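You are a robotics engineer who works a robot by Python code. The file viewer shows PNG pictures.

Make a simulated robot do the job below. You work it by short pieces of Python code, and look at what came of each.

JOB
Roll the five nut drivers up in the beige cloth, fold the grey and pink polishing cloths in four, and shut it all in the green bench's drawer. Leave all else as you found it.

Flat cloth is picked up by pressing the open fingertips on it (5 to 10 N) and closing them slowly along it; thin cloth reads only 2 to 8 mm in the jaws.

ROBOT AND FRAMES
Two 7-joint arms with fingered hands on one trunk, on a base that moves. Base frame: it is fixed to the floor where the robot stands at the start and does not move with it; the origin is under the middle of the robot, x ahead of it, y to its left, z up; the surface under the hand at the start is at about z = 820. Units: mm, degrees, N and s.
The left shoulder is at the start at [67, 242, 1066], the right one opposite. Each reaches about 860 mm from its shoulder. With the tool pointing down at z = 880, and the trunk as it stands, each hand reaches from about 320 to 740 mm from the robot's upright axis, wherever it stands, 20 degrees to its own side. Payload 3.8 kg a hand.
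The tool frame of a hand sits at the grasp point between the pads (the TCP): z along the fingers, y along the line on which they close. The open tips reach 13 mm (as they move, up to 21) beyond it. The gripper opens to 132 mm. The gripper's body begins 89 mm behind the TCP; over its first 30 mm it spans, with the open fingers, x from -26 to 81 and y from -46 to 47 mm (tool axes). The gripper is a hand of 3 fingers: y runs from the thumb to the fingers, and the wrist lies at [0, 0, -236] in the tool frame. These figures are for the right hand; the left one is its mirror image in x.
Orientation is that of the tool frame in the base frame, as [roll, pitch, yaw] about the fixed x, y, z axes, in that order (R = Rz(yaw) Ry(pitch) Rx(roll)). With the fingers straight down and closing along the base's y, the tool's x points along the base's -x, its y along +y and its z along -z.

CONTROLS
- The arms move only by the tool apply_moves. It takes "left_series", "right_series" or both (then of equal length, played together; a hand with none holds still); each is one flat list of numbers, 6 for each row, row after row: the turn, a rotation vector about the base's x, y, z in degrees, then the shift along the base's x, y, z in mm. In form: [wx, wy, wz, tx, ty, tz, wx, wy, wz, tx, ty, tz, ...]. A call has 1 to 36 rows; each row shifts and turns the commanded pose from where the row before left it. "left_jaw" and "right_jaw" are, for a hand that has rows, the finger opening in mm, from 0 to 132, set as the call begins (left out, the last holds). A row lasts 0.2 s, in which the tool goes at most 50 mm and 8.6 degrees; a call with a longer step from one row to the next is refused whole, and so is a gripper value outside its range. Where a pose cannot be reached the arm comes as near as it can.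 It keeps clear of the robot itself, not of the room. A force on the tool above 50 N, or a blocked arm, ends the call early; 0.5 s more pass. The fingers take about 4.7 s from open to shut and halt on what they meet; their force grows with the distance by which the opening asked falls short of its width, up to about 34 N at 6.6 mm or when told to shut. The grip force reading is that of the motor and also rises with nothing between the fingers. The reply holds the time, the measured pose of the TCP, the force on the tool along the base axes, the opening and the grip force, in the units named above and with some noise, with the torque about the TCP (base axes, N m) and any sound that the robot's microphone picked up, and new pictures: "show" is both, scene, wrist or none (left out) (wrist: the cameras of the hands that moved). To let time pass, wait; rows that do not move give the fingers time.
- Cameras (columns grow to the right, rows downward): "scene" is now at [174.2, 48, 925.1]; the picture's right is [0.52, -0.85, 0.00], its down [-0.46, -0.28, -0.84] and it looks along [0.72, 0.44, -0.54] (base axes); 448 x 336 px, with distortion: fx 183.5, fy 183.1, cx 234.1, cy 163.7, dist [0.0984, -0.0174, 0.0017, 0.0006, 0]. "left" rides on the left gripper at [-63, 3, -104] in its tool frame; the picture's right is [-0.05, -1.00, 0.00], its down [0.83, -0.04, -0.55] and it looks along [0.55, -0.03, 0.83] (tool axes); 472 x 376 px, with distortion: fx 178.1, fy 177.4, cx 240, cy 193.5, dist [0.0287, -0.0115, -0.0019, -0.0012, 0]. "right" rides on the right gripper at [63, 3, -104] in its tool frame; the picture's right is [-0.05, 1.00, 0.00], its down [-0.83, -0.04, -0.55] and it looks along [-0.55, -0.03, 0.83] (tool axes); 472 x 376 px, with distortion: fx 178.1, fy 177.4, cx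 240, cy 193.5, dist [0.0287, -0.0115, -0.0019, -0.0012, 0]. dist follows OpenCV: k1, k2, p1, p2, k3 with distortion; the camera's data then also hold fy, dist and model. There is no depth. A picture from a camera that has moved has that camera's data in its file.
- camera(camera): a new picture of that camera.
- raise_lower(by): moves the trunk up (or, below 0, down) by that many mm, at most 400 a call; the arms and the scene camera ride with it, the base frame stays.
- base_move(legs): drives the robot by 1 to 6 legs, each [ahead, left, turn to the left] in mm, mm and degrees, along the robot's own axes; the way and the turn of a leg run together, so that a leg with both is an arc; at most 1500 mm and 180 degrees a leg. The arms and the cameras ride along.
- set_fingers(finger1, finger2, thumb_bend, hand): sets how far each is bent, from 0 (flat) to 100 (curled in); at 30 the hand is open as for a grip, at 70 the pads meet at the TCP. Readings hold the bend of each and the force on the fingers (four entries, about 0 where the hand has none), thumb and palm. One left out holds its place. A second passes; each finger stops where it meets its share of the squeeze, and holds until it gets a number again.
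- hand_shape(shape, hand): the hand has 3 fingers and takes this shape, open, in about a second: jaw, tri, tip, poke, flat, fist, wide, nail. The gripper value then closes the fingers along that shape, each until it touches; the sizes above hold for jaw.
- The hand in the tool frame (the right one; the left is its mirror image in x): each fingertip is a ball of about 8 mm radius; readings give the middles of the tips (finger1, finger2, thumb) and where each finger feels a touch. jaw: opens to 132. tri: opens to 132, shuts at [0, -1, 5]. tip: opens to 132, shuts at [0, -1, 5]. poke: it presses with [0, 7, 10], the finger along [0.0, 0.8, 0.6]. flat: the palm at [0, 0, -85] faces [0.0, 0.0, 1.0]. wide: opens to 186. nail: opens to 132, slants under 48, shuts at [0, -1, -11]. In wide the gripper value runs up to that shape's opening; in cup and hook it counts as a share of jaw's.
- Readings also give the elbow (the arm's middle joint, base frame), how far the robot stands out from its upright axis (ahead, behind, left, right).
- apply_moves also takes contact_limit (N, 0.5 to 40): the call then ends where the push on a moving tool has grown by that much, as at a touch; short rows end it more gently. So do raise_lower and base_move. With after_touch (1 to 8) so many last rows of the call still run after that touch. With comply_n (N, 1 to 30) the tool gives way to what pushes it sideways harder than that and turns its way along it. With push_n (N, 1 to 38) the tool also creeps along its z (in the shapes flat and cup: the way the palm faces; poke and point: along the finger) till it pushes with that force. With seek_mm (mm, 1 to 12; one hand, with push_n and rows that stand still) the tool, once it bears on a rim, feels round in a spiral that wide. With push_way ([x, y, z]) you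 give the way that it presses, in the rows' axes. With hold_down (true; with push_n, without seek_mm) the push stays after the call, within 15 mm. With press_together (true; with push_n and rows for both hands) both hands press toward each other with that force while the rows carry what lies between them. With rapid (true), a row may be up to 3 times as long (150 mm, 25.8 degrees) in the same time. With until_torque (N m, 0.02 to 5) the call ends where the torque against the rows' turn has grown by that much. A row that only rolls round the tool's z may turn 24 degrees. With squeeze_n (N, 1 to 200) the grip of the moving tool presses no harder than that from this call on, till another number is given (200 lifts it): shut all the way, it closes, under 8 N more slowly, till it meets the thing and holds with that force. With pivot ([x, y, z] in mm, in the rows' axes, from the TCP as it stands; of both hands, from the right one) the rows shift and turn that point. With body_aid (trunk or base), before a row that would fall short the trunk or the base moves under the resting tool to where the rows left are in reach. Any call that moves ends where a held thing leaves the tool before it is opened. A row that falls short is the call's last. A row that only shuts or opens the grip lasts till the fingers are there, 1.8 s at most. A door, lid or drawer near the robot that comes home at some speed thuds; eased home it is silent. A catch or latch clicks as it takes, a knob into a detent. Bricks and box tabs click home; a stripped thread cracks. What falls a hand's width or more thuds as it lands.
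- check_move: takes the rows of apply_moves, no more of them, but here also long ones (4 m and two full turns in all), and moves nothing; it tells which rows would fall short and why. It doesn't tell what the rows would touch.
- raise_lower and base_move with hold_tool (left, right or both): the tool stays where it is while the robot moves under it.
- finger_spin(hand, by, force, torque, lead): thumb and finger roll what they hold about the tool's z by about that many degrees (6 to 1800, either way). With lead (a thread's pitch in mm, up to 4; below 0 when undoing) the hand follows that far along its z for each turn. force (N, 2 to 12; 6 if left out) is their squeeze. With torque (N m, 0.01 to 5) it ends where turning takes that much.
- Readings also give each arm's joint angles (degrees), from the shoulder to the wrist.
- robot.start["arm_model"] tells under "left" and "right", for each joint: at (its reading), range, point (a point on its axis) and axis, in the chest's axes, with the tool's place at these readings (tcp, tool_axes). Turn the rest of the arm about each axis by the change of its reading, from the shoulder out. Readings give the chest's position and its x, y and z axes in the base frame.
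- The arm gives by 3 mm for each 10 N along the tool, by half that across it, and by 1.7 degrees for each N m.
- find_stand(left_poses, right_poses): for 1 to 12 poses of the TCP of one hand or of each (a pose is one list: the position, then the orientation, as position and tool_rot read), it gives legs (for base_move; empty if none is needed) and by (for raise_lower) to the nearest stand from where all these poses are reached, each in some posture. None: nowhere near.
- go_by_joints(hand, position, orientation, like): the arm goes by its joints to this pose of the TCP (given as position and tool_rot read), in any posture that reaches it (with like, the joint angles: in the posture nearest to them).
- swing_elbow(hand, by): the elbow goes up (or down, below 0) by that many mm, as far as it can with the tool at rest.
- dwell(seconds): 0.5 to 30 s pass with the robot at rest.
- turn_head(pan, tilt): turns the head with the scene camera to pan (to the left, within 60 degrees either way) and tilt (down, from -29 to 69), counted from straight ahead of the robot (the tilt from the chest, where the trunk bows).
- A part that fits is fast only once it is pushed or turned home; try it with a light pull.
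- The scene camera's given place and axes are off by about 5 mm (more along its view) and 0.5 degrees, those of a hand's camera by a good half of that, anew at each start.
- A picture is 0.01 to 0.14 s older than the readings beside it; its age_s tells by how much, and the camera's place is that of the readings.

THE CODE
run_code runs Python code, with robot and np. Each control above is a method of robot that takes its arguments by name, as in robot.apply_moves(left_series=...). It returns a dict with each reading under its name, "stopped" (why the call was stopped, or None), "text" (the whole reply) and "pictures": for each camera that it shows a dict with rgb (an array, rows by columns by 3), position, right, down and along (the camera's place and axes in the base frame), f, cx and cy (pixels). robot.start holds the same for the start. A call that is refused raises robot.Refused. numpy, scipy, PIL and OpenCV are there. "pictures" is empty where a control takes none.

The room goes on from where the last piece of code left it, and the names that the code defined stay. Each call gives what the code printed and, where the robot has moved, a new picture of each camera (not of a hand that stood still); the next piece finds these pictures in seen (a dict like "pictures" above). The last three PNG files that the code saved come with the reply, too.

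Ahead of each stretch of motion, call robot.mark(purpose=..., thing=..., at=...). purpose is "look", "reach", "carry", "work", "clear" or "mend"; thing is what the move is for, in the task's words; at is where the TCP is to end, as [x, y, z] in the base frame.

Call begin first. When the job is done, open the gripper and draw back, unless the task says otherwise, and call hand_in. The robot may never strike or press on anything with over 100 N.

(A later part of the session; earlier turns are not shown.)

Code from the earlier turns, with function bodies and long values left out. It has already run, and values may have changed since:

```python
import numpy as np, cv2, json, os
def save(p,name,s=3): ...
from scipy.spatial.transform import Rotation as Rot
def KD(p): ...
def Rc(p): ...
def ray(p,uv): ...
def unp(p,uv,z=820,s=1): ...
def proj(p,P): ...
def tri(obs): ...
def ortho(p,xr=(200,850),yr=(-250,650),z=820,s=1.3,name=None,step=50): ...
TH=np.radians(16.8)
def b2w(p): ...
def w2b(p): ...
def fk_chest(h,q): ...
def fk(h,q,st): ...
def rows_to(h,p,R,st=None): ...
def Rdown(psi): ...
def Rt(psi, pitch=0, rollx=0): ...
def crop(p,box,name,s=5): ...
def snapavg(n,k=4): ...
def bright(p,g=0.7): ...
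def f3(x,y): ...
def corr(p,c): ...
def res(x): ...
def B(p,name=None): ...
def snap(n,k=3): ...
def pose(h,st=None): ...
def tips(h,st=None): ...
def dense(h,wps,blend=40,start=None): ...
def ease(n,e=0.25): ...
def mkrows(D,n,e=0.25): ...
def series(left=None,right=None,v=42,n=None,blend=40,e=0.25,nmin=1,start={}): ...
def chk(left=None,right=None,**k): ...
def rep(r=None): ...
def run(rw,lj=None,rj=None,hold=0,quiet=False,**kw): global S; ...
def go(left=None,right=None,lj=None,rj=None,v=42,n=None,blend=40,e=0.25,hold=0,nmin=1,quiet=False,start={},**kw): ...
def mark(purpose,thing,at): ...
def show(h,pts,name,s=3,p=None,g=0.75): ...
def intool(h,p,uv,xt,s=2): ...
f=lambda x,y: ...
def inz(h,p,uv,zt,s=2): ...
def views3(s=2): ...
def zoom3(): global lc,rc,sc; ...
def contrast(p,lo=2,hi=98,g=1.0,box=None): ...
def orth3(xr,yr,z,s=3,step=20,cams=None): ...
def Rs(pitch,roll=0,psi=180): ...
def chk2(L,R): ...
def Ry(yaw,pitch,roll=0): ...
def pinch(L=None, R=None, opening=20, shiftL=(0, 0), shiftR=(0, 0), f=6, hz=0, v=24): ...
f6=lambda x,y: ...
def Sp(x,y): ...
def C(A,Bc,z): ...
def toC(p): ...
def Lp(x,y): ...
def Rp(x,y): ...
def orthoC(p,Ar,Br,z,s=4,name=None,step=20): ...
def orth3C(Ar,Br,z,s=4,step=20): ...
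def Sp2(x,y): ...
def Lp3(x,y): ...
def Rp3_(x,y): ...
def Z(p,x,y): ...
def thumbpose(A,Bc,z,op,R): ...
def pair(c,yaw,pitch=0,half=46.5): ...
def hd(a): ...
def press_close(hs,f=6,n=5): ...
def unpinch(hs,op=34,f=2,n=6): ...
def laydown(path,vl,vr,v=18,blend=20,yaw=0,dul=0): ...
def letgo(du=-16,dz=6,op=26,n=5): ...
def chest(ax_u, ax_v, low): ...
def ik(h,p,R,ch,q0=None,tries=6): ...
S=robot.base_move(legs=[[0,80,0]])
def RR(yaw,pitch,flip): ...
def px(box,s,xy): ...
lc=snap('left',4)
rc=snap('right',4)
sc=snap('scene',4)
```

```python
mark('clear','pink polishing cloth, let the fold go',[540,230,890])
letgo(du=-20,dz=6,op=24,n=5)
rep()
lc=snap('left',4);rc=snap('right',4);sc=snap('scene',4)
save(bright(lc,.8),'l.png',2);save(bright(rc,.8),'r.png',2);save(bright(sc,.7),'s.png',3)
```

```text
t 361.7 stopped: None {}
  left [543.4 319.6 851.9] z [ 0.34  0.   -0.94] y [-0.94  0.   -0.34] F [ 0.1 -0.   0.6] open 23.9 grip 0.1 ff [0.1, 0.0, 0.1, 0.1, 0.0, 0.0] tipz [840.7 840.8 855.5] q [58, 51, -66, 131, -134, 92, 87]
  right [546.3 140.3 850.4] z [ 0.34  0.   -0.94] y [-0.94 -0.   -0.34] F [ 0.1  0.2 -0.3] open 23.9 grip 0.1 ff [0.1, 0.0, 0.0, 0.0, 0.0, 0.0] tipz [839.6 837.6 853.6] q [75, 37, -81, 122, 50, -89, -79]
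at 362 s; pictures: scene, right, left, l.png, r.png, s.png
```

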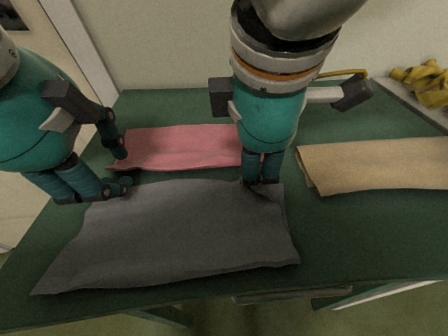

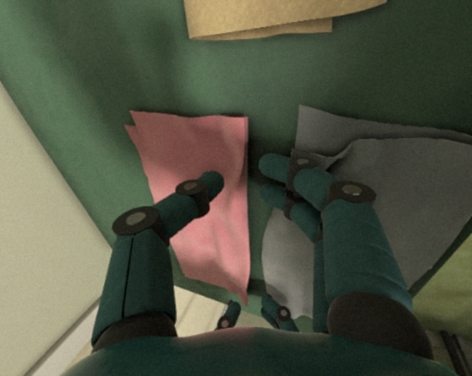

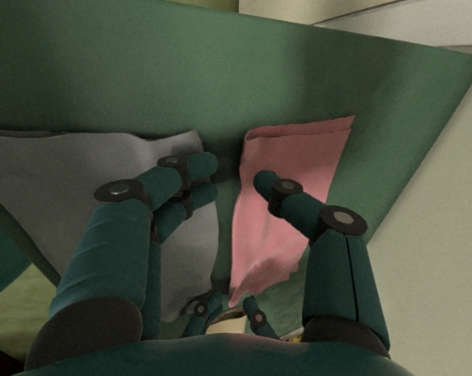

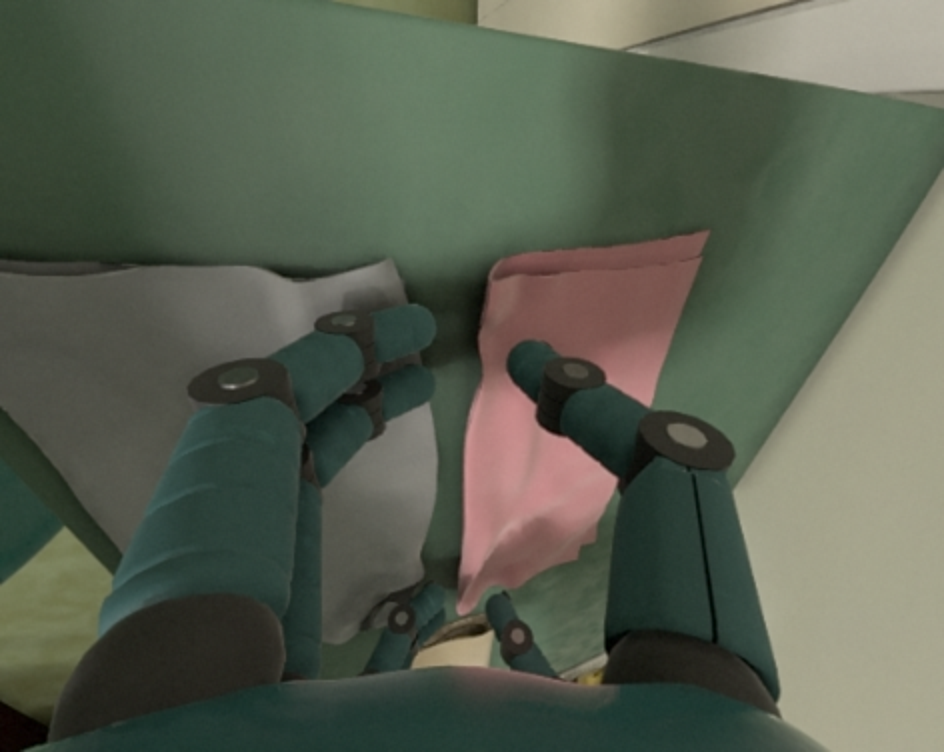

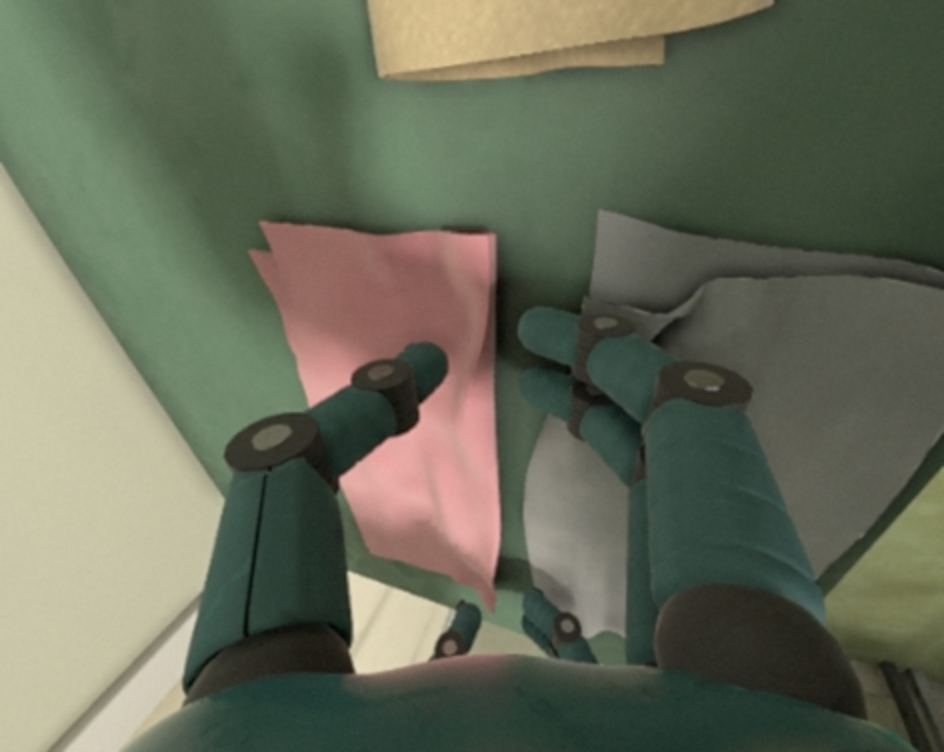

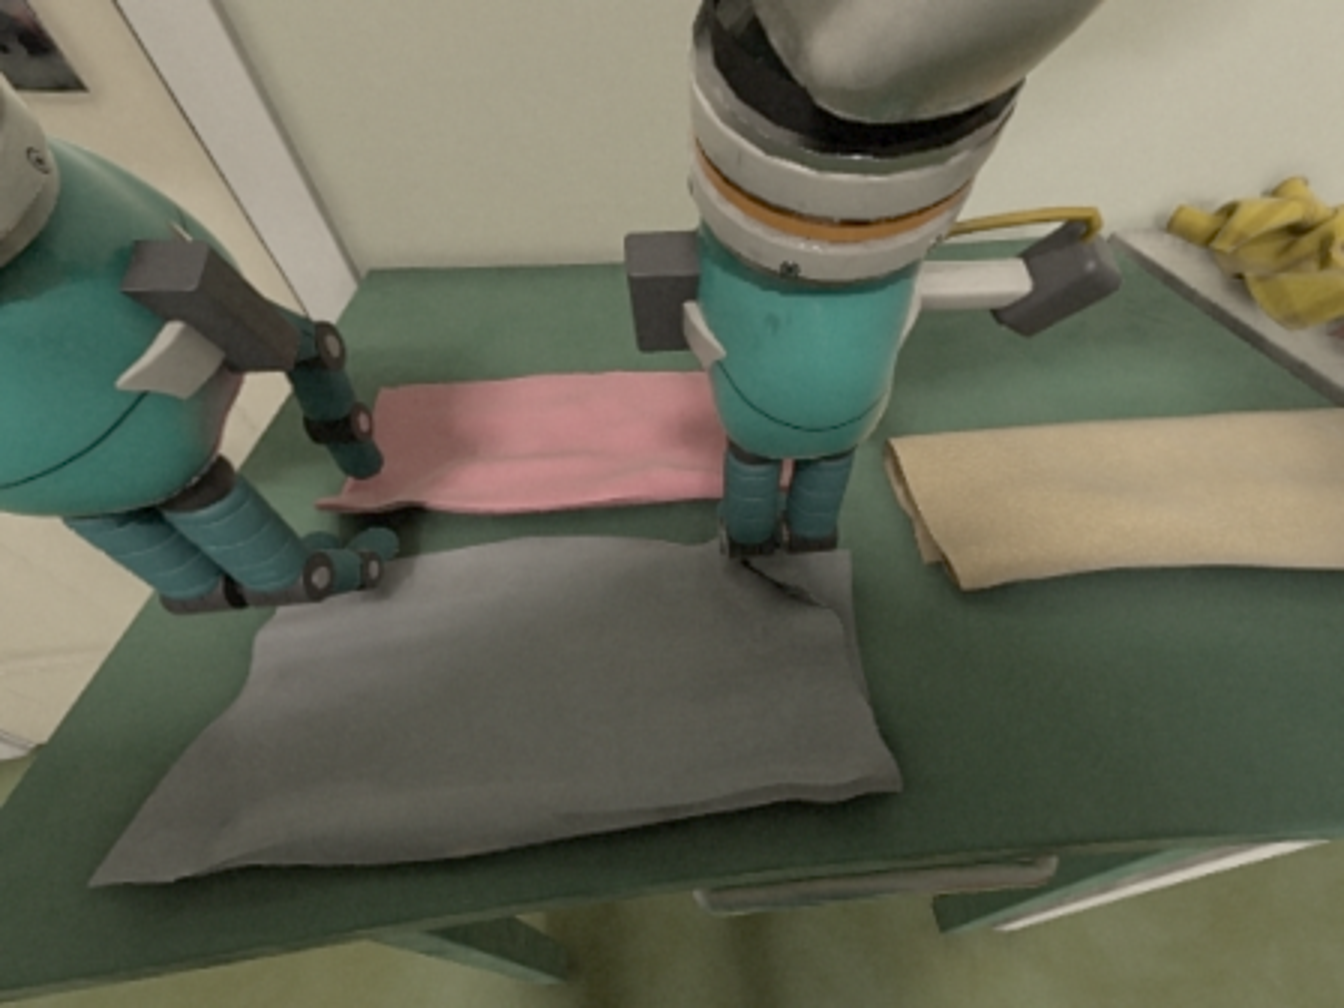

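```python
mark('clear','pink polishing cloth',[545,420,950])
Lw=[([540,322,880],Ry(0,16)),([545,380,930],Rdown(140)),([545,420,950],Rdown(90))]
Rw=[([545,138,880],Ry(0,22)),([560,90,915],Ry(0,32)),([570,60,925],Ry(0,40))]
print(chk(Lw,Rw,v=40,blend=25))
go(left=Lw,right=Rw,lj=32,rj=50,v=40,blend=25)
lc=snap('left',4);rc=snap('right',4);sc=snap('scene',4)
save(bright(lc,.7),'l.png',3);ortho(contrast(sc,g=.9),(380,720),(40,420),z=820,s=2.6,name='o_s.png',step=20);ortho(bright(lc,.7),(-900,700),(-600,1000),z=0,s=.6,name='o_l.png',step=100)
```

```text
every row is in reach
t 365.1 stopped: None {}
  left [544.9 419.6 950.1] z [ 0.01  0.   -1.  ] y [-0.  1.  0.] F [-0.6 -0.6  0.2] open 31.1 grip 0.1 ff [0.1, 0.0, 0.0, 0.0, 0.0, 0.1] tipz [945.1 945.4 945.7] q [68, 72, -57, 123, -92, 91, -24]
  right [569.4  60.  925.1] z [ 0.64 -0.   -0.77] y [-0.77  0.   -0.64] F [ 0.2  0.2 -0.3] open 49.7 grip 0.1 ff [0.1, 0.0, 0.0, 0.0, 0.0, 0.1] tipz [899.8 900.7 943.8] q [76, 53, -83, 141, 33, -94, -74]
at 365 s; pictures: scene, right, left, l.png, o_s.png, o_l.png
```

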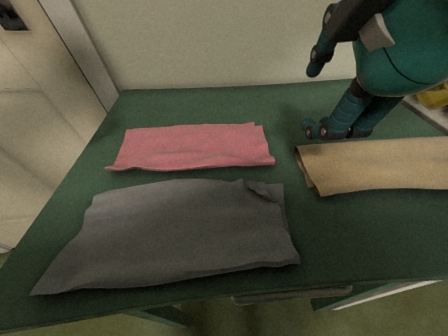

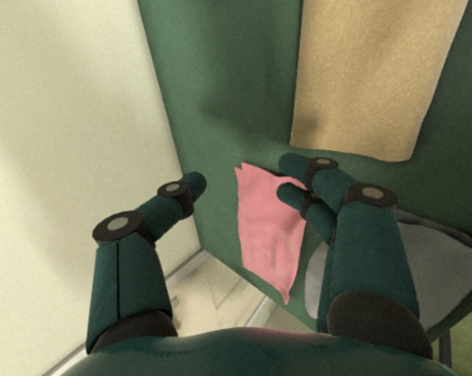

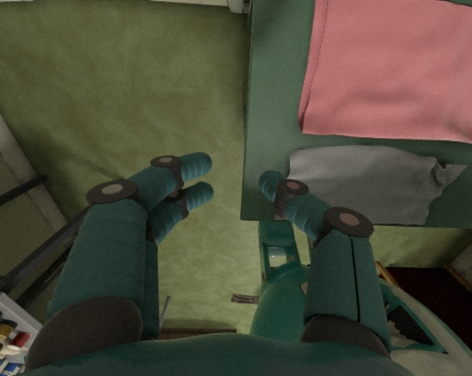

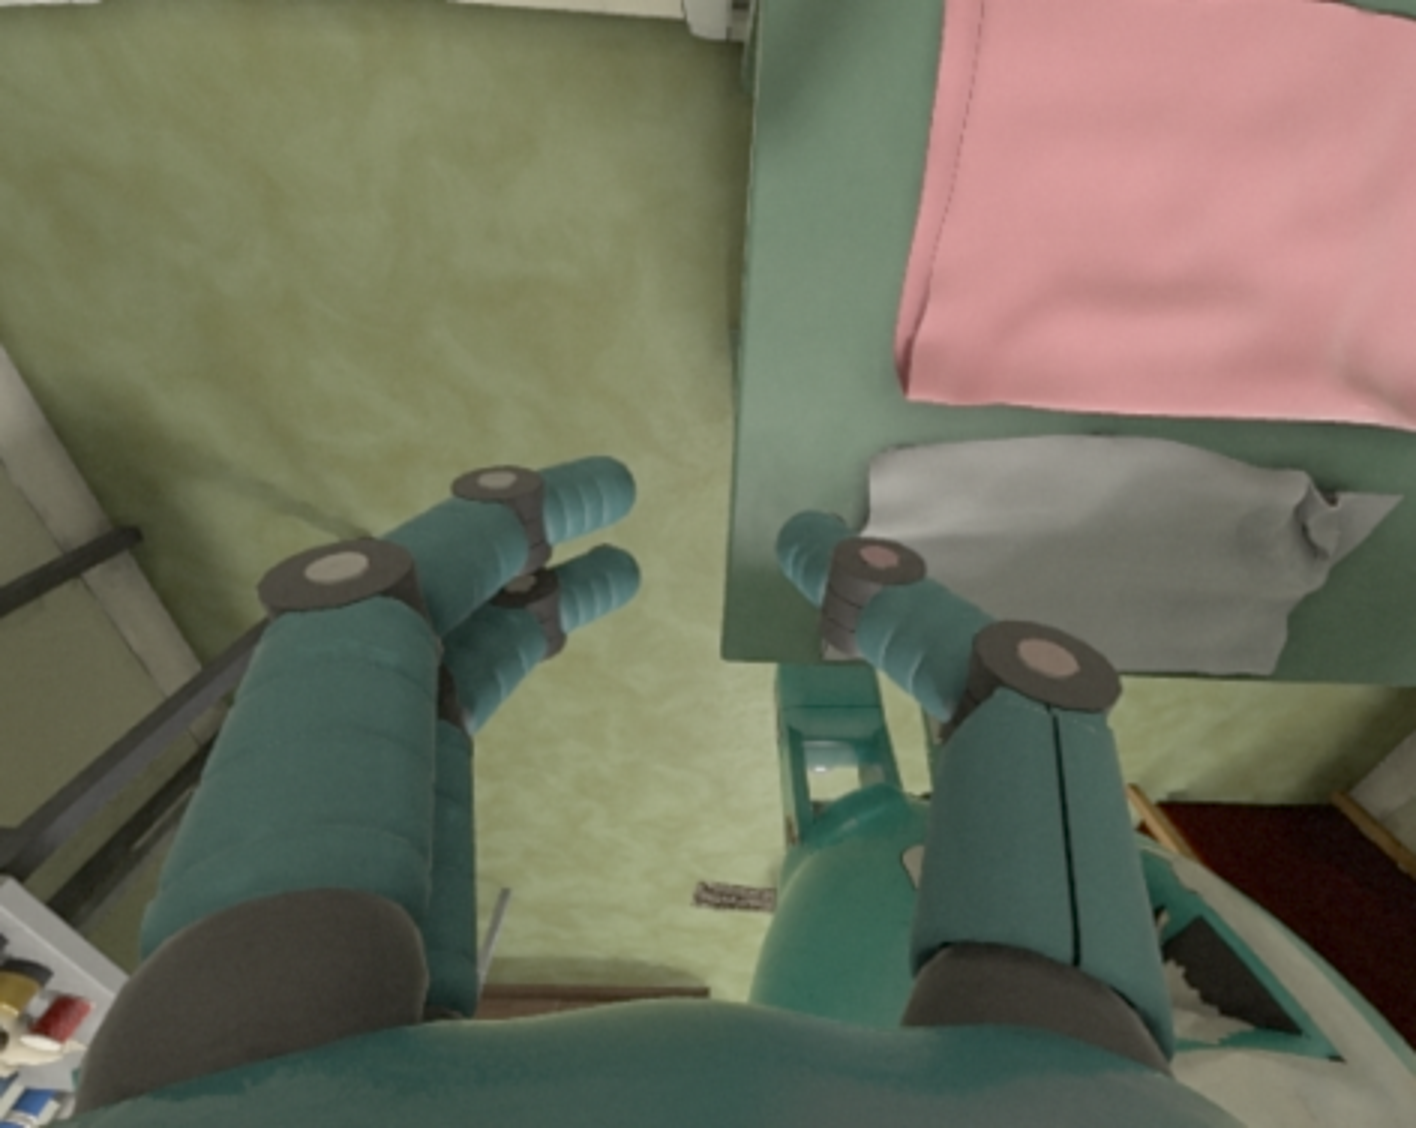

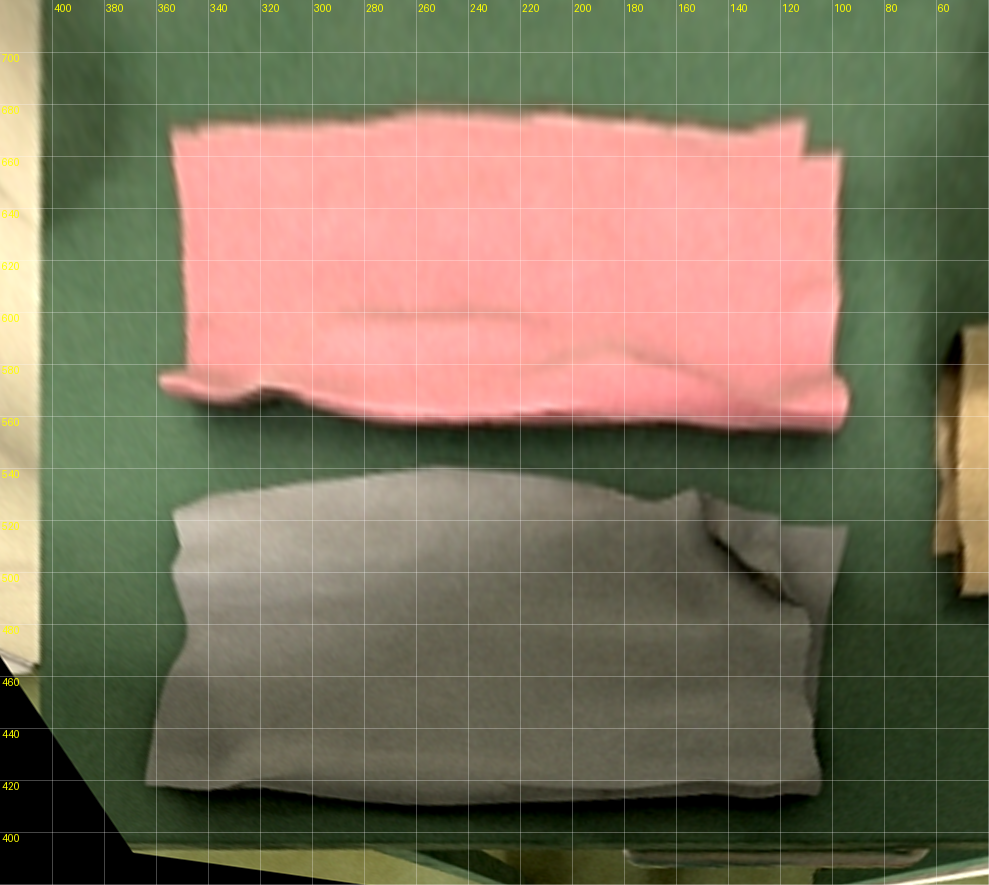

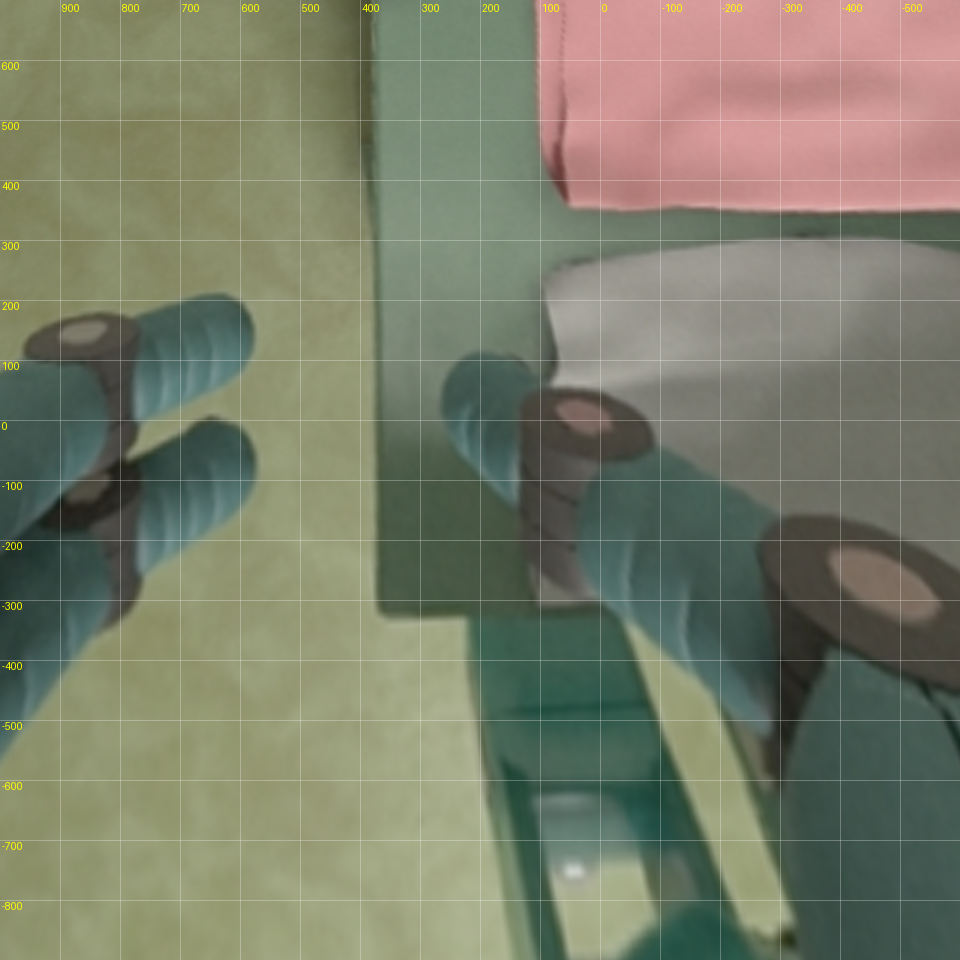

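```python
for xy in ((1135,790),(1335,795),(140,535),(735,895),(505,890)): print(xy,unp(lc,px((0,0),3,xy),0).round(0))
def wpose(p,R):
    Rw=Rot.from_euler('z',TH,degrees=True).as_matrix()@R if abs(TH)>1 else Rot.from_euler('z',TH).as_matrix()@R
    return [float(a) for a in b2w(np.array(p,float))]+[float(a) for a in Rot.from_matrix(Rw).as_euler('xyz',degrees=True)]
print(TH, wpose(*pose('right')), S['right_position'],S['right_tool_rot'])
for v in (100,55):
  for pit in (45,60,80):
    r=robot.find_stand(right_poses=[wpose([u,v,730],Ry(0,pit)) for u in (385,300,220,145)])
    print(v,pit,r['text'].split('\n')[0][:300])
```

```text
(1135, 790) [[-795. -953.    0.]]
(1335, 795) [[ -787. -1594.     0.]]
(140, 535) [[ -32. 1657.    0.]]
(735, 895) [[-1508.   251.     0.]]
(505, 890) [[-1511.  1113.     0.]]
0.2932153143350474 [527.8, 222.0, 925.1, -140.0, 0.0, -73.4] [527.8, 222.0, 925.1] [-140.0, 0.0, -73.4]
100 45 legs: [[-150.0, 75.0, 0.0]]
100 60 legs: [[-75.0, 150.0, 0.0]]
100 80 legs: [[-75.0, 150.0, 0.0]]
55 45 legs: [[-75.0, 75.0, 0.0]]
55 60 legs: [[-75.0, 75.0, 0.0]]
55 80 legs: [[-75.0, 75.0, 0.0]]
at 365 s; pictures: scene
```

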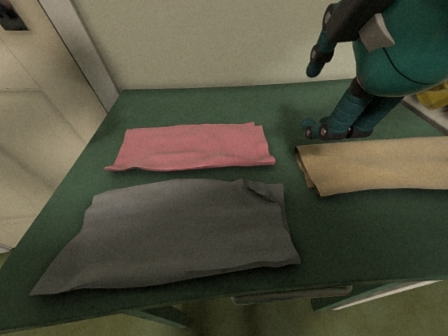

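```python
mark('reach','drawer of the green bench, step back for room',[380,135,925])
S=robot.base_move(legs=[[-190,75,0]]); rep()
x,y,hh=S['robot x, y, heading']; print(w2b(np.array([x,y,0])),hh,S['stands out'])
lc=snap('left',4);rc=snap('right',4);sc=snap('scene',4)
save(bright(lc,.7),'l.png',2);save(bright(rc,.6),'r.png',3);save(bright(sc,.5),'s.png',3)
```

```text
t 367.1 stopped: None {}
  left [356.6 496.1 950.6] z [ 0.01  0.   -1.  ] y [-0.01  1.    0.  ] F [-0.3 -0.3  0.4] open 31.1 grip 0.0 ff [0.1, 0.0, 0.0, 0.1, 0.1, 0.0] tipz [945.6 945.9 946.2] q [68, 72, -56, 123, -92, 91, -24]
  right [381.6 136.8 925.3] z [ 0.64 -0.   -0.76] y [-0.76  0.   -0.64] F [ 0.1  0.4 -0.1] open 49.7 grip 0.0 ff [0.1, 0.0, 0.1, 0.0, 0.0, 0.0] tipz [900.  900.8 944. ] q [76, 53, -83, 141, 33, -94, -74]
[-14.53 258.43   0.  ] 16.7 [460.0, 280.0, 560.0, 480.0]
at 367 s; pictures: scene, right, left, l.png, r.png, s.png
```

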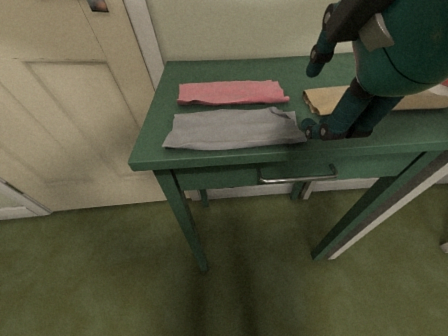

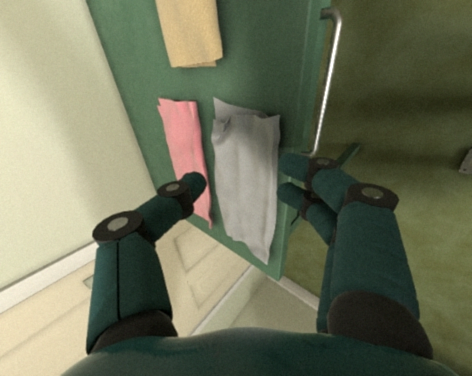

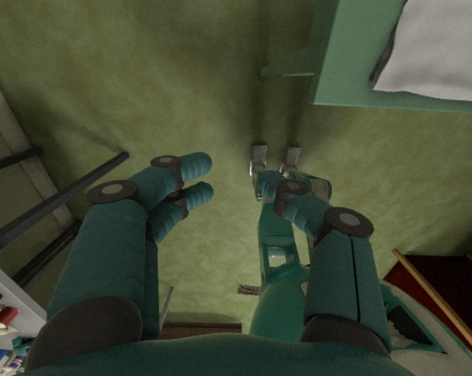

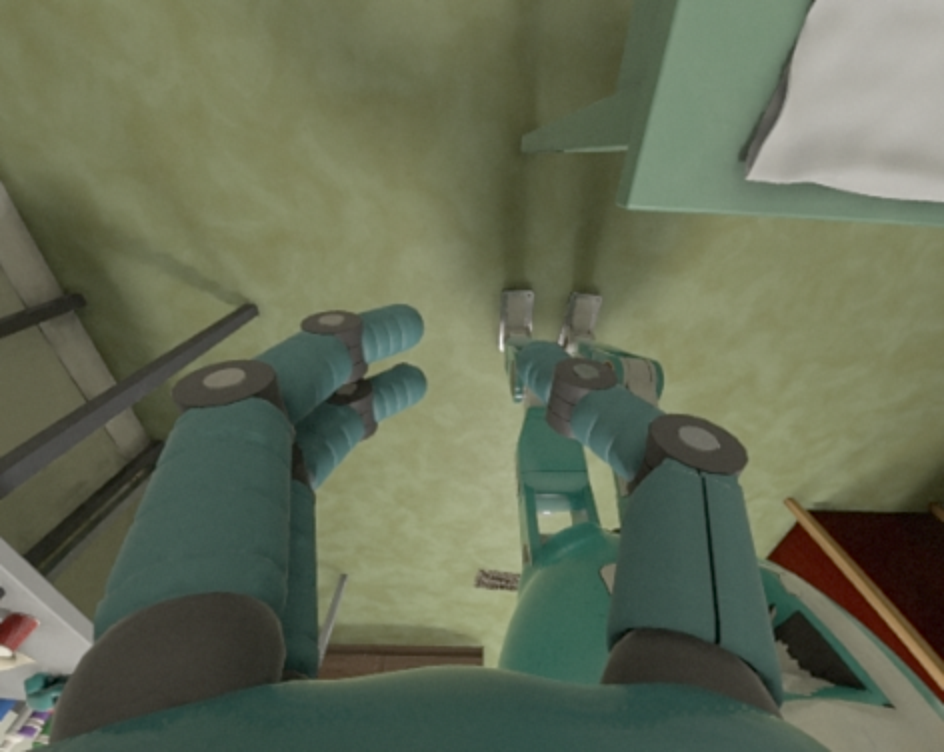

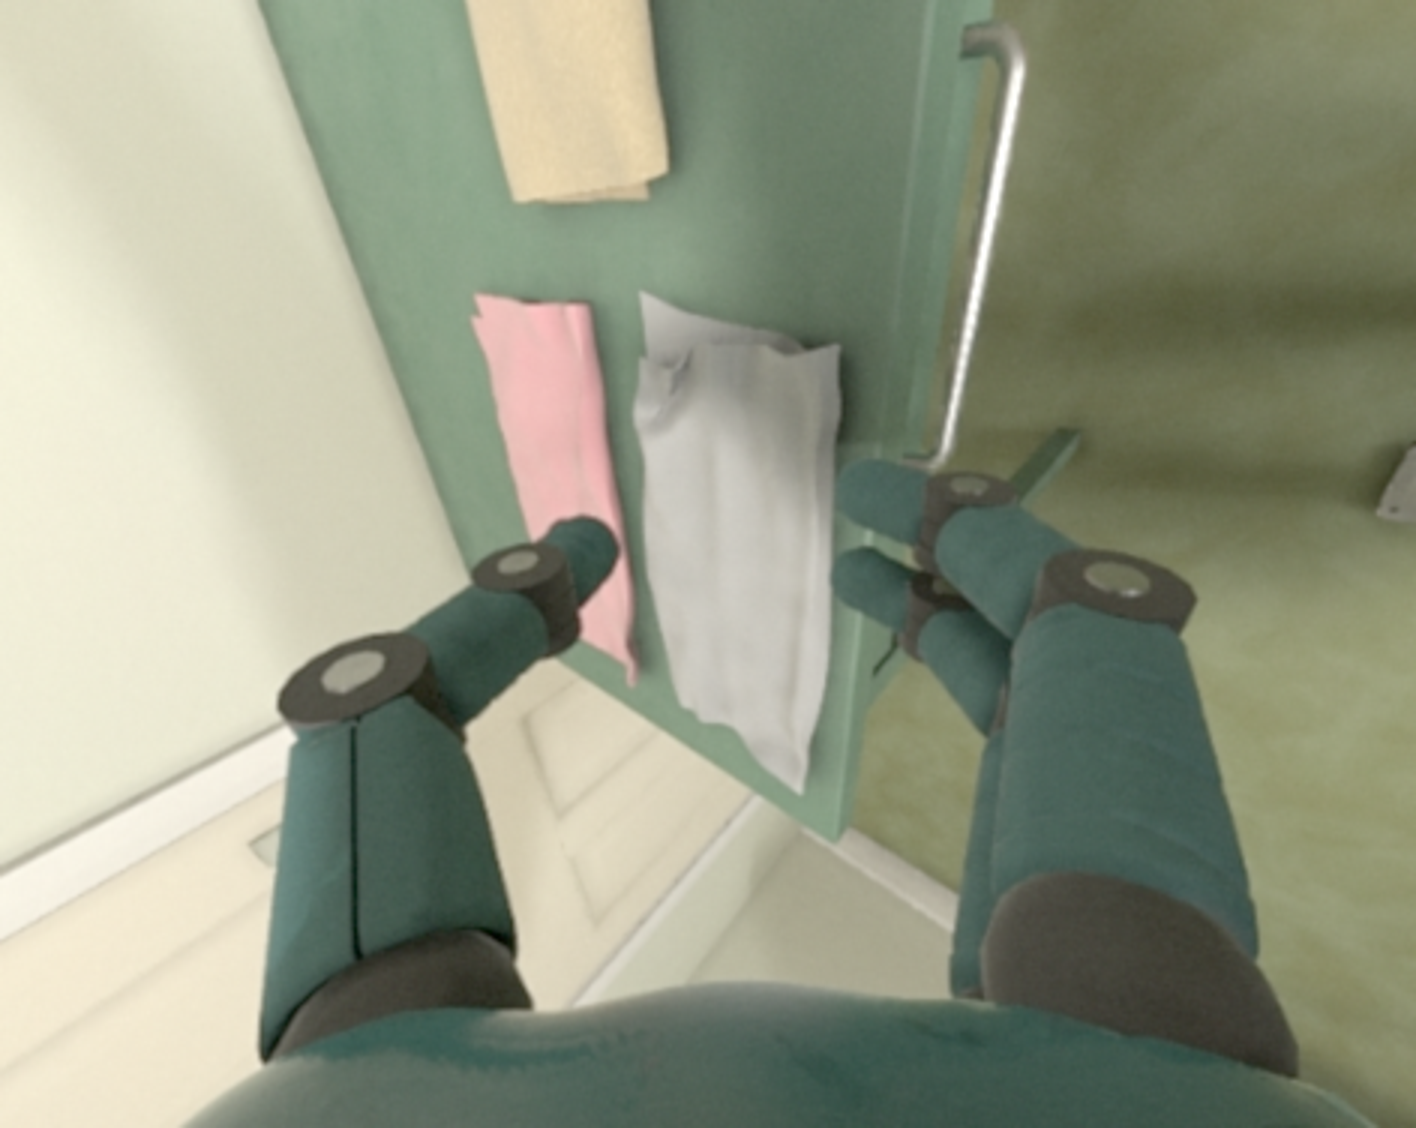

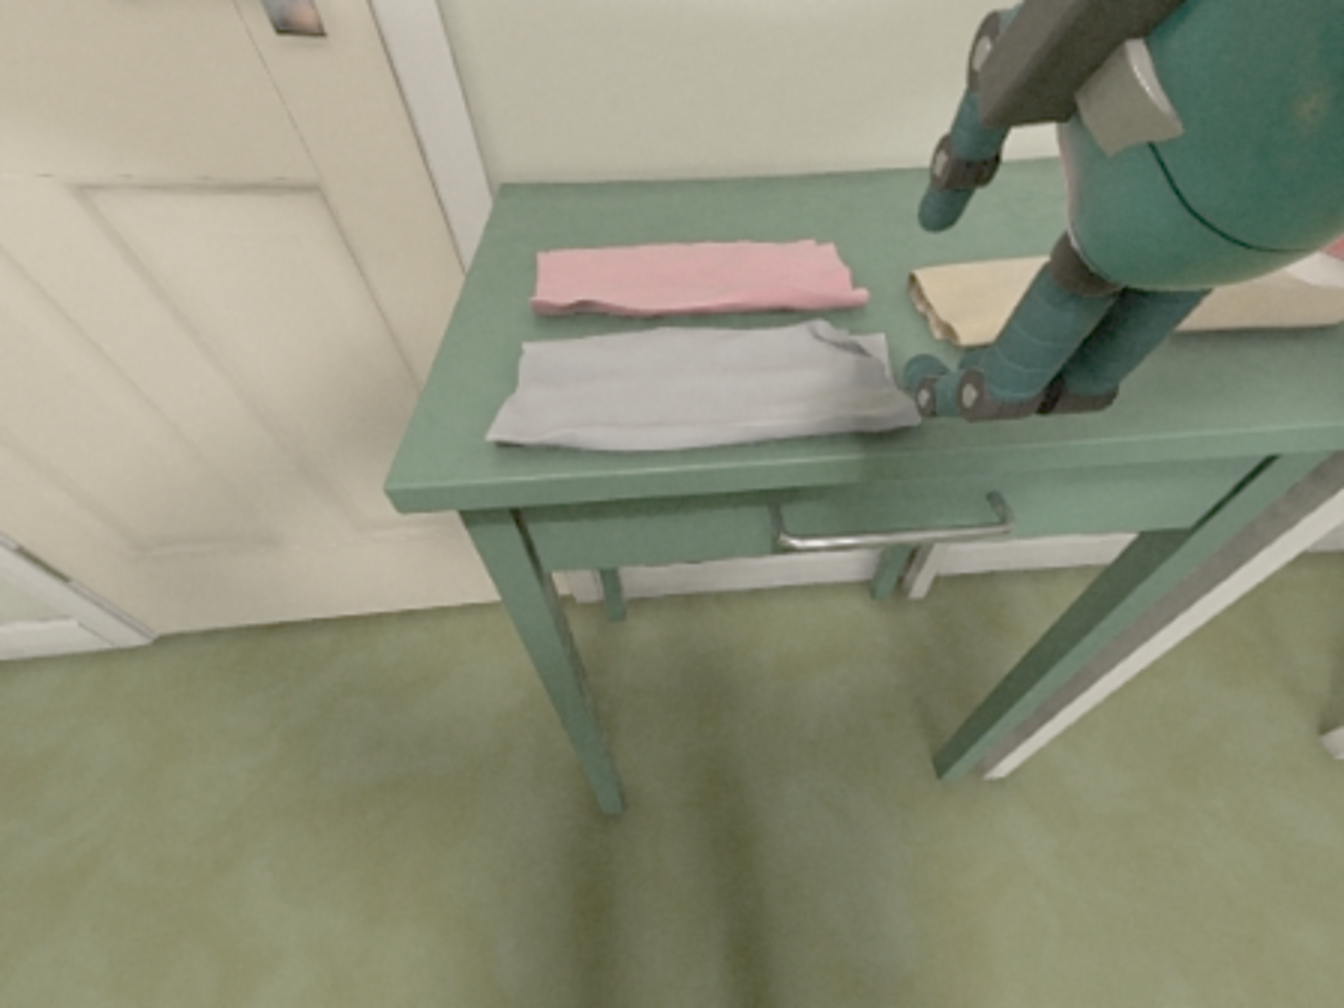

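```python
o=(0,0)
for nm,a,b_ in (('R elbow',(1016,60),(1005,527)),('R base',(965,40),(993,498)),('L elbow',(943,455),(788,543)),('L base',(906,459),(774,508)),('top corner',(838,839),(385,489))):
    print(nm,tri([(rc,px(o,3,a),1),(sc,px(o,3,b_),1)]))
def unpu(p,uv,U):
    a=unp(p,uv,p['position'][2]-100)[0]; c0=p['position']; d=a-c0; return c0+d*(U-c0[0])/d[0]
for nm,xy,U in (('front bl',(552,571),412),('front br',(1190,527),412),('front tl',(520,511),412),('front tr',(1272,458),412),('top lower edge',(403,513),397),('top lower edge',(860,483),397),('top upper',(860,456),397)):
    print(nm,unpu(sc,px(o,3,xy),U).round(1))
crop(contrast(rc,g=.9),(290,0,370,180),'r.png',6);crop(contrast(sc,g=.6),(130,140,448,220),'s.png',4)
```

```text
R elbow (array([397.51,  31.89, 740.78]), [np.float64(1.5795449762263551), np.float64(1.579544976226431)])
R base (array([420.41,  25.7 , 739.92]), [np.float64(2.4209657246542258), np.float64(2.4209657246543417)])
L elbow (array([399.98, 176.71, 734.14]), [np.float64(0.20288110617203614), np.float64(0.20288110617208777)])
L base (array([418.64, 181.46, 744.47]), [np.float64(4.168867208554005), np.float64(4.168867208553749)])
top corner (array([393.25, 404.37, 819.05]), [np.float64(0.004000292830013588), np.float64(0.004000292829831405)])
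front bl [412.  343.1 705.5]
front br [ 412.  -124.2  705. ]
front tl [412.  349.5 772.8]
front tr [ 412.  -129.   774.9]
top lower edge [397.  405.7 795.1]
top lower edge [397.  140.  793.7]
top upper [397.  145.  816.9]
at 367 s; pictures: r.png, s.png
```

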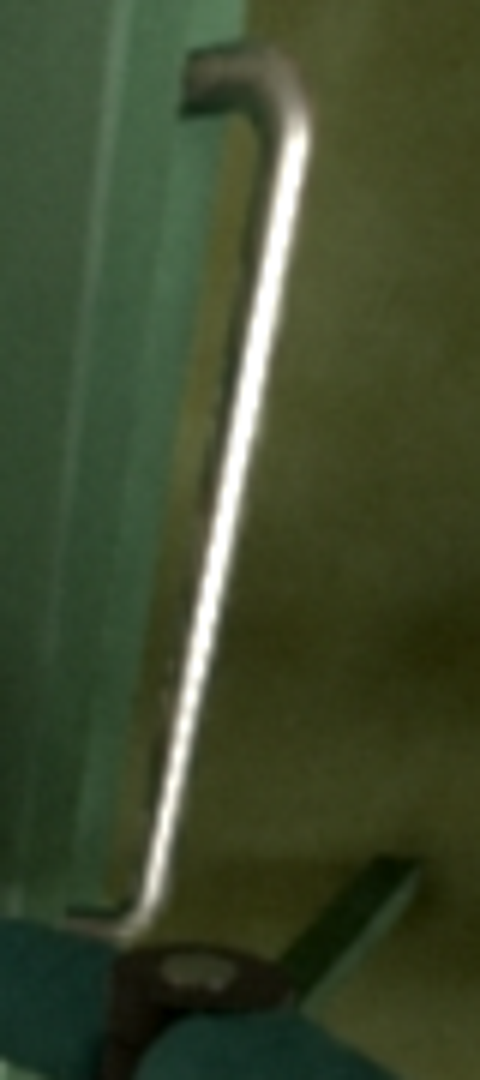

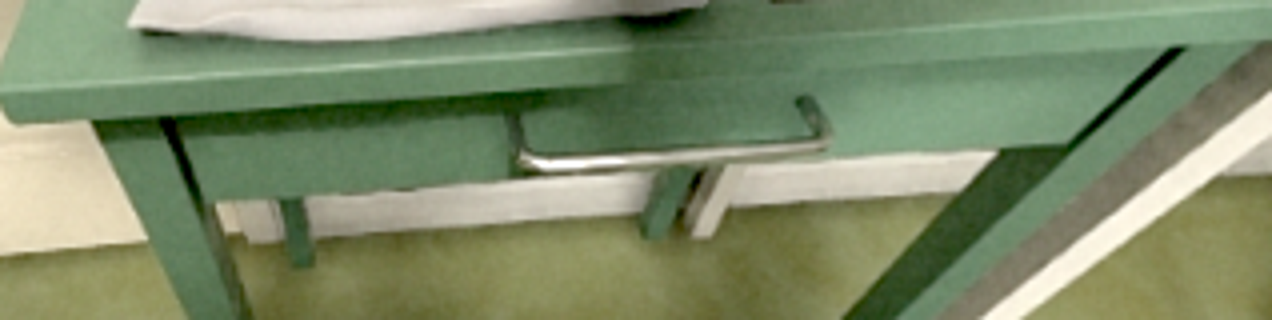

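```python
for v in (55,75,100):
  for pit in (60,72,85):
    W=[([335,v+30,860],Ry(0,50)),([345,v,755],Ry(0,pit)),([402,v,738],Ry(0,pit)),([320,v,738],Ry(0,pit)),([240,v,738],Ry(0,pit)),([165,v,738],Ry(0,pit)),([125,v,750],Ry(0,pit))]
    L=[pose('left')]*len(W)
    print(v,pit,chk2(L,W)[0][:250])
```

```text
55 60 every row is in reach
55 72 every row is in reach
55 85 right hand would fall short: row 2 (row 2: the arm would meet the robot's body; short by 19.0 mm and 6.0 degrees; another posture of the arm reaches the last pose; with body_aid the robot looks for a place from which the rows are in reach)
75 60 every row is in reach
75 72 every row is in reach
75 85 every row is in reach
100 60 right hand would fall short: row 7 (row 7: the arm would meet the robot's body; short by 22.0 mm and 0.0 degrees; no clear posture reaches the last pose from here; it does with the base 71.0 mm ahead and 71.0 to the left; it does with the tool turned
100 72 right hand would fall short: row 6, 7 (row 6: the arm would meet the robot's body; short by 49.0 mm and 0.0 degrees; no clear posture reaches the last pose from here; it does with the base 71.0 mm ahead and 71.0 to the left; it does with the tool tur
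100 85 right hand would fall short: row 6, 7 (row 6: the arm would meet the robot's body; short by 56.0 mm and 0.0 degrees; the last pose is in reach with the trunk moved by -150.0 mm; with body_aid the robot looks for a place from which the rows are in rea
at 367 s; pictures: scene
```

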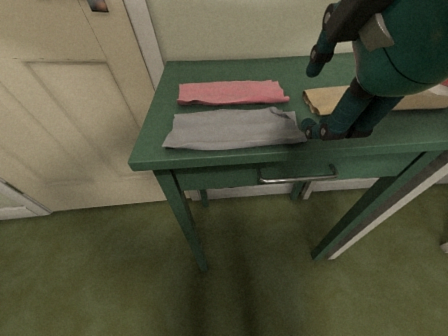

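```python
W=[([345,105,880],Ry(0,48)),([338,72,785],Ry(0,64)),([362,68,752],Ry(0,70))]
print(chk(None,W,v=40,blend=30))
mark('reach','drawer handle',[402,68,737])
go(right=W,rj=40,v=40,blend=30)
r_old=rc
rc=snap('right',4);sc=snap('scene',4)
save(bright(rc,.6),'r.png',3);save(bright(sc,.5),'s.png',3)
```

```text
every row is in reach
t 369.8 stopped: None {}
  left [356.7 496.1 950.4] z [ 0.01  0.   -1.  ] y [-0.01  1.    0.  ] F [-0.2 -0.1  0. ] open 31.1 grip 0.1 ff [0.1, 0.0, 0.0, 0.1, 0.0, 0.0] tipz [945.4 945.7 946. ] q [68, 72, -56, 123, -92, 91, -24]
  right [363.1  68.2 754.2] z [ 0.94 -0.   -0.34] y [-0.34 -0.   -0.94] F [ 0.1  0.4 -0.4] open 39.5 grip 0.0 ff [0.0, 0.1, 0.1, 0.0, 0.1, 0.0] tipz [726.4 725.9 780. ] q [-18, 14, -26, 114, -51, -28, -121]
at 370 s; pictures: scene, right, r.png, s.png
```

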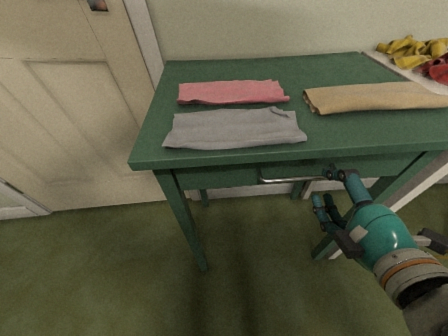

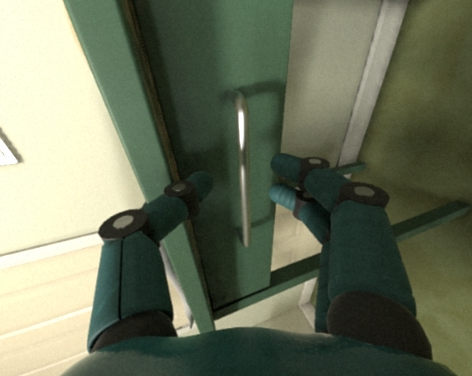

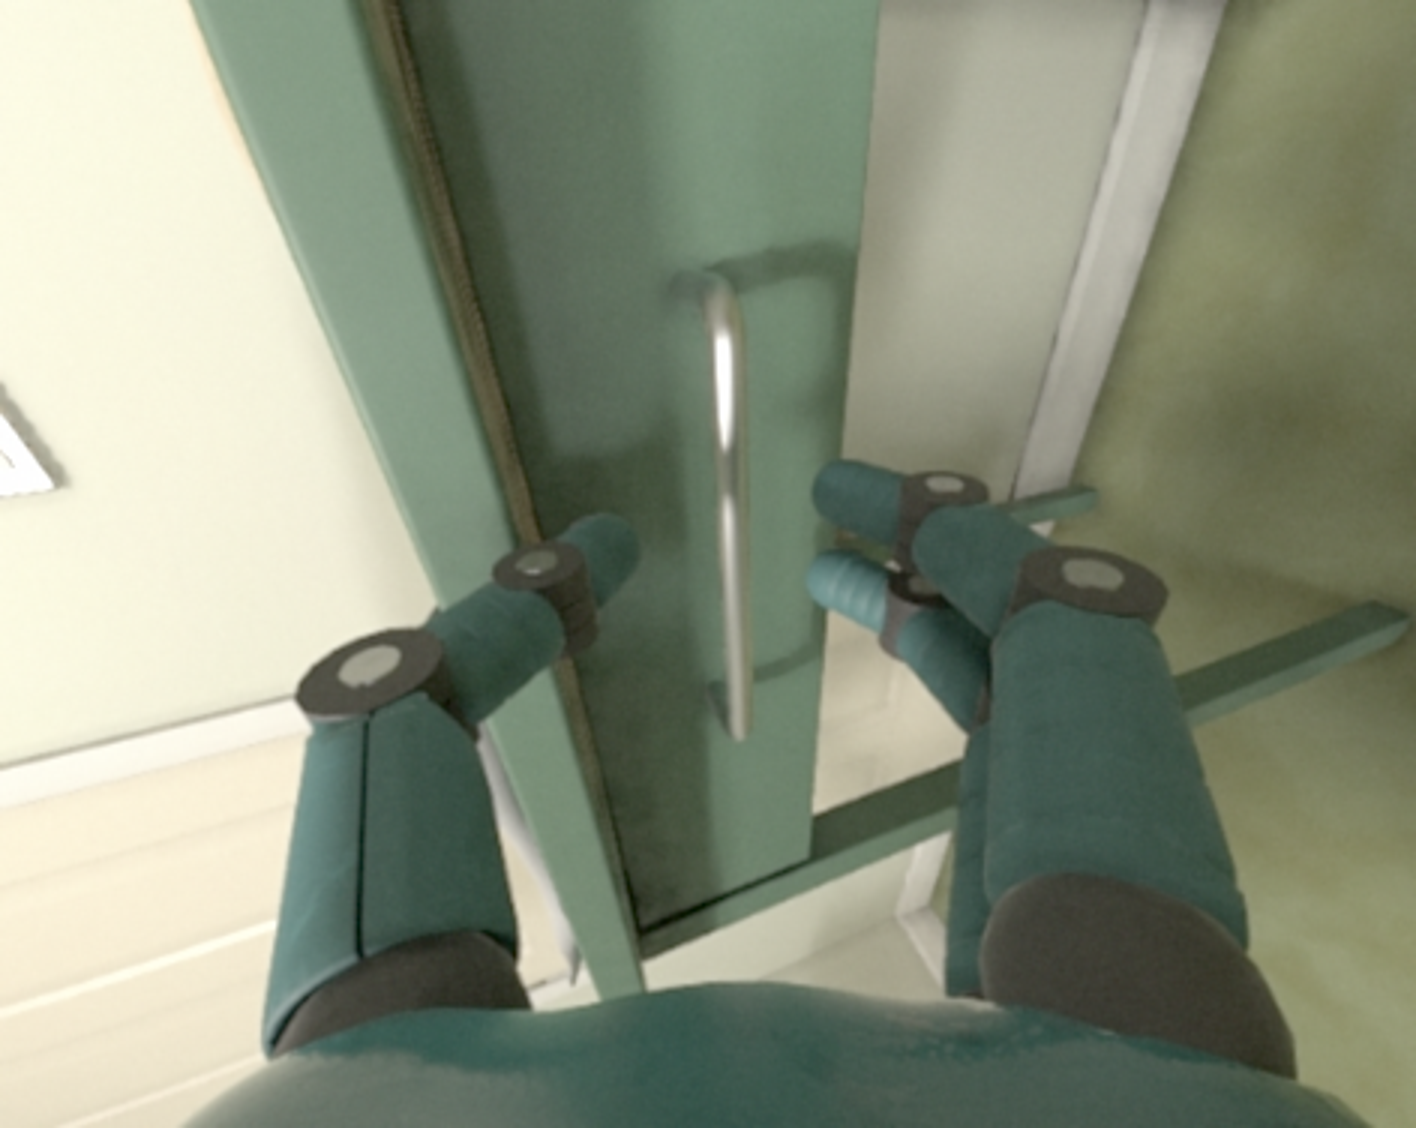

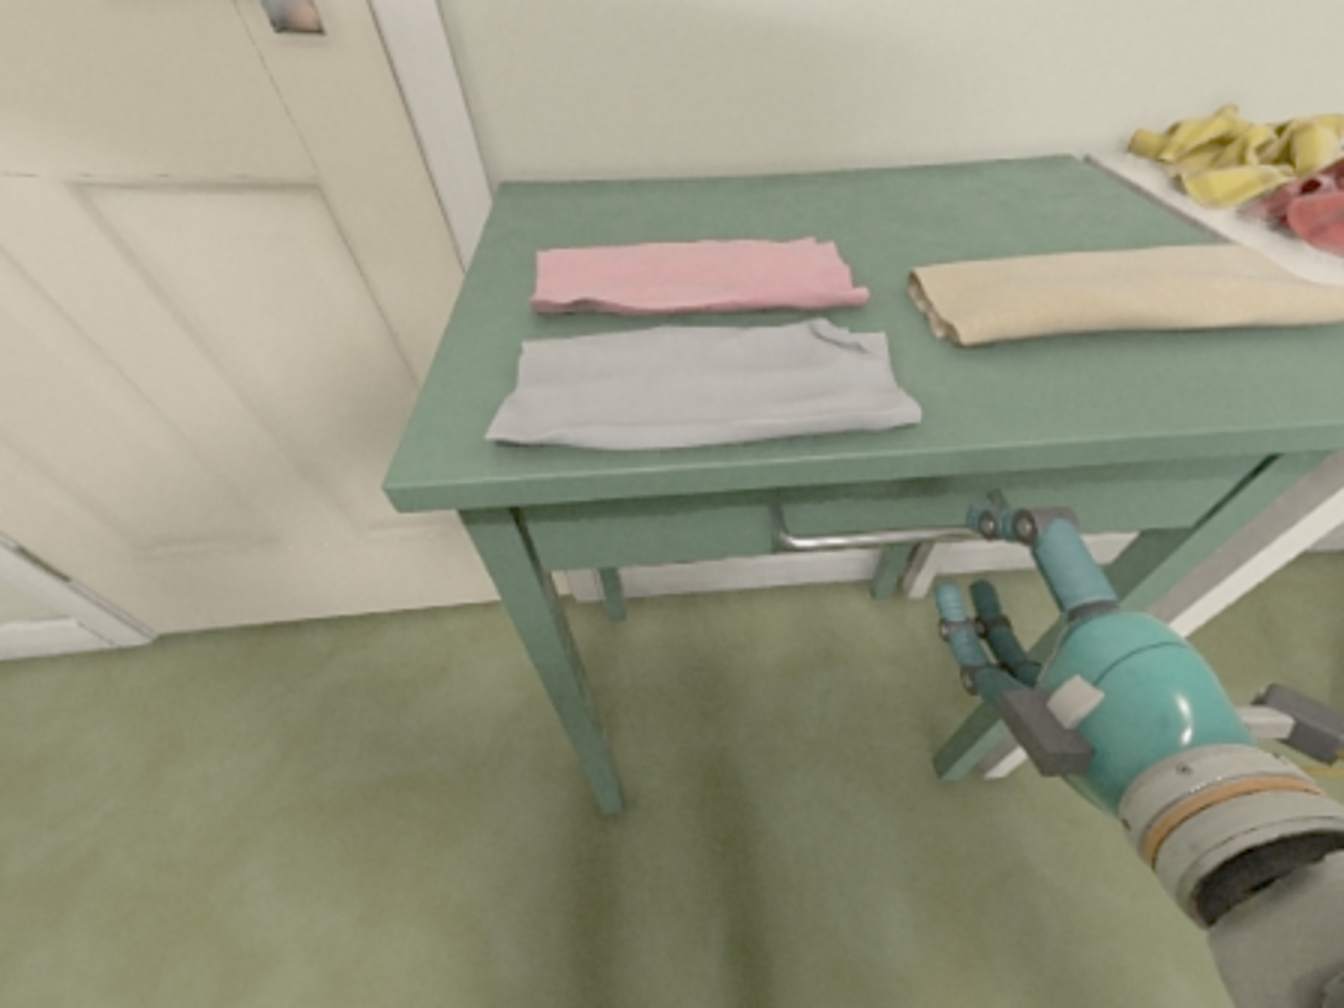

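```python
def plane(p,a,b_):
    c0=p['position']
    def ray(xy):
        uv=px((0,0),3,xy); 
        n=cv2.undistortPoints(np.array([[uv]],np.float64),np.array([[178.1,0,240],[0,177.4,193.5],[0,0,1]]),np.array([0.0287,-0.0115,-0.0019,-0.0012,0]))[0,0]
        return n[0]*np.array(p['right'])+n[1]*np.array(p['down'])+np.array(p['along'])
    n=np.cross(ray(a),ray(b_)); n/=np.linalg.norm(n); return n,n@c0
def meet(pl1,pl2,v):
    A=np.array([[pl1[0][0],pl1[0][2]],[pl2[0][0],pl2[0][2]]]);bb=np.array([pl1[1]-pl1[0][1]*v,pl2[1]-pl2[0][1]*v]); return np.linalg.solve(A,bb).round(1)
p1=plane(r_old,(1003,110),(946,420)); p2=plane(rc,(728,380),(739,700))
print('bar',[meet(p1,p2,v) for v in (40,68,160)])
p1=plane(r_old,(992,10),(927,400)); p2=plane(rc,(876,20),(812,800))
print('front lower edge',[meet(p1,p2,v) for v in (40,68,160)])
print('R base',tri([(r_old,px(o,3,(965,40)),1),(rc,px(o,3,(686,288)),1)]))
print('L base',tri([(r_old,px(o,3,(906,459)),1),(rc,px(o,3,(716,690)),1)]))
```

```text
bar [array([401. , 738.3]), array([400.9, 738.5]), array([400.3, 739.1])]
front lower edge [array([431. , 684.3]), array([431.1, 684.3]), array([431.4, 684.3])]
R base (array([418.25,  21.61, 741.98]), [np.float64(3.156437949086803), np.float64(3.156437949086837)])
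L base (array([420.23, 176.21, 740.89]), [np.float64(5.511994326945808), np.float64(5.511994326945707)])
at 370 s; pictures: none, as the robot has not moved
```

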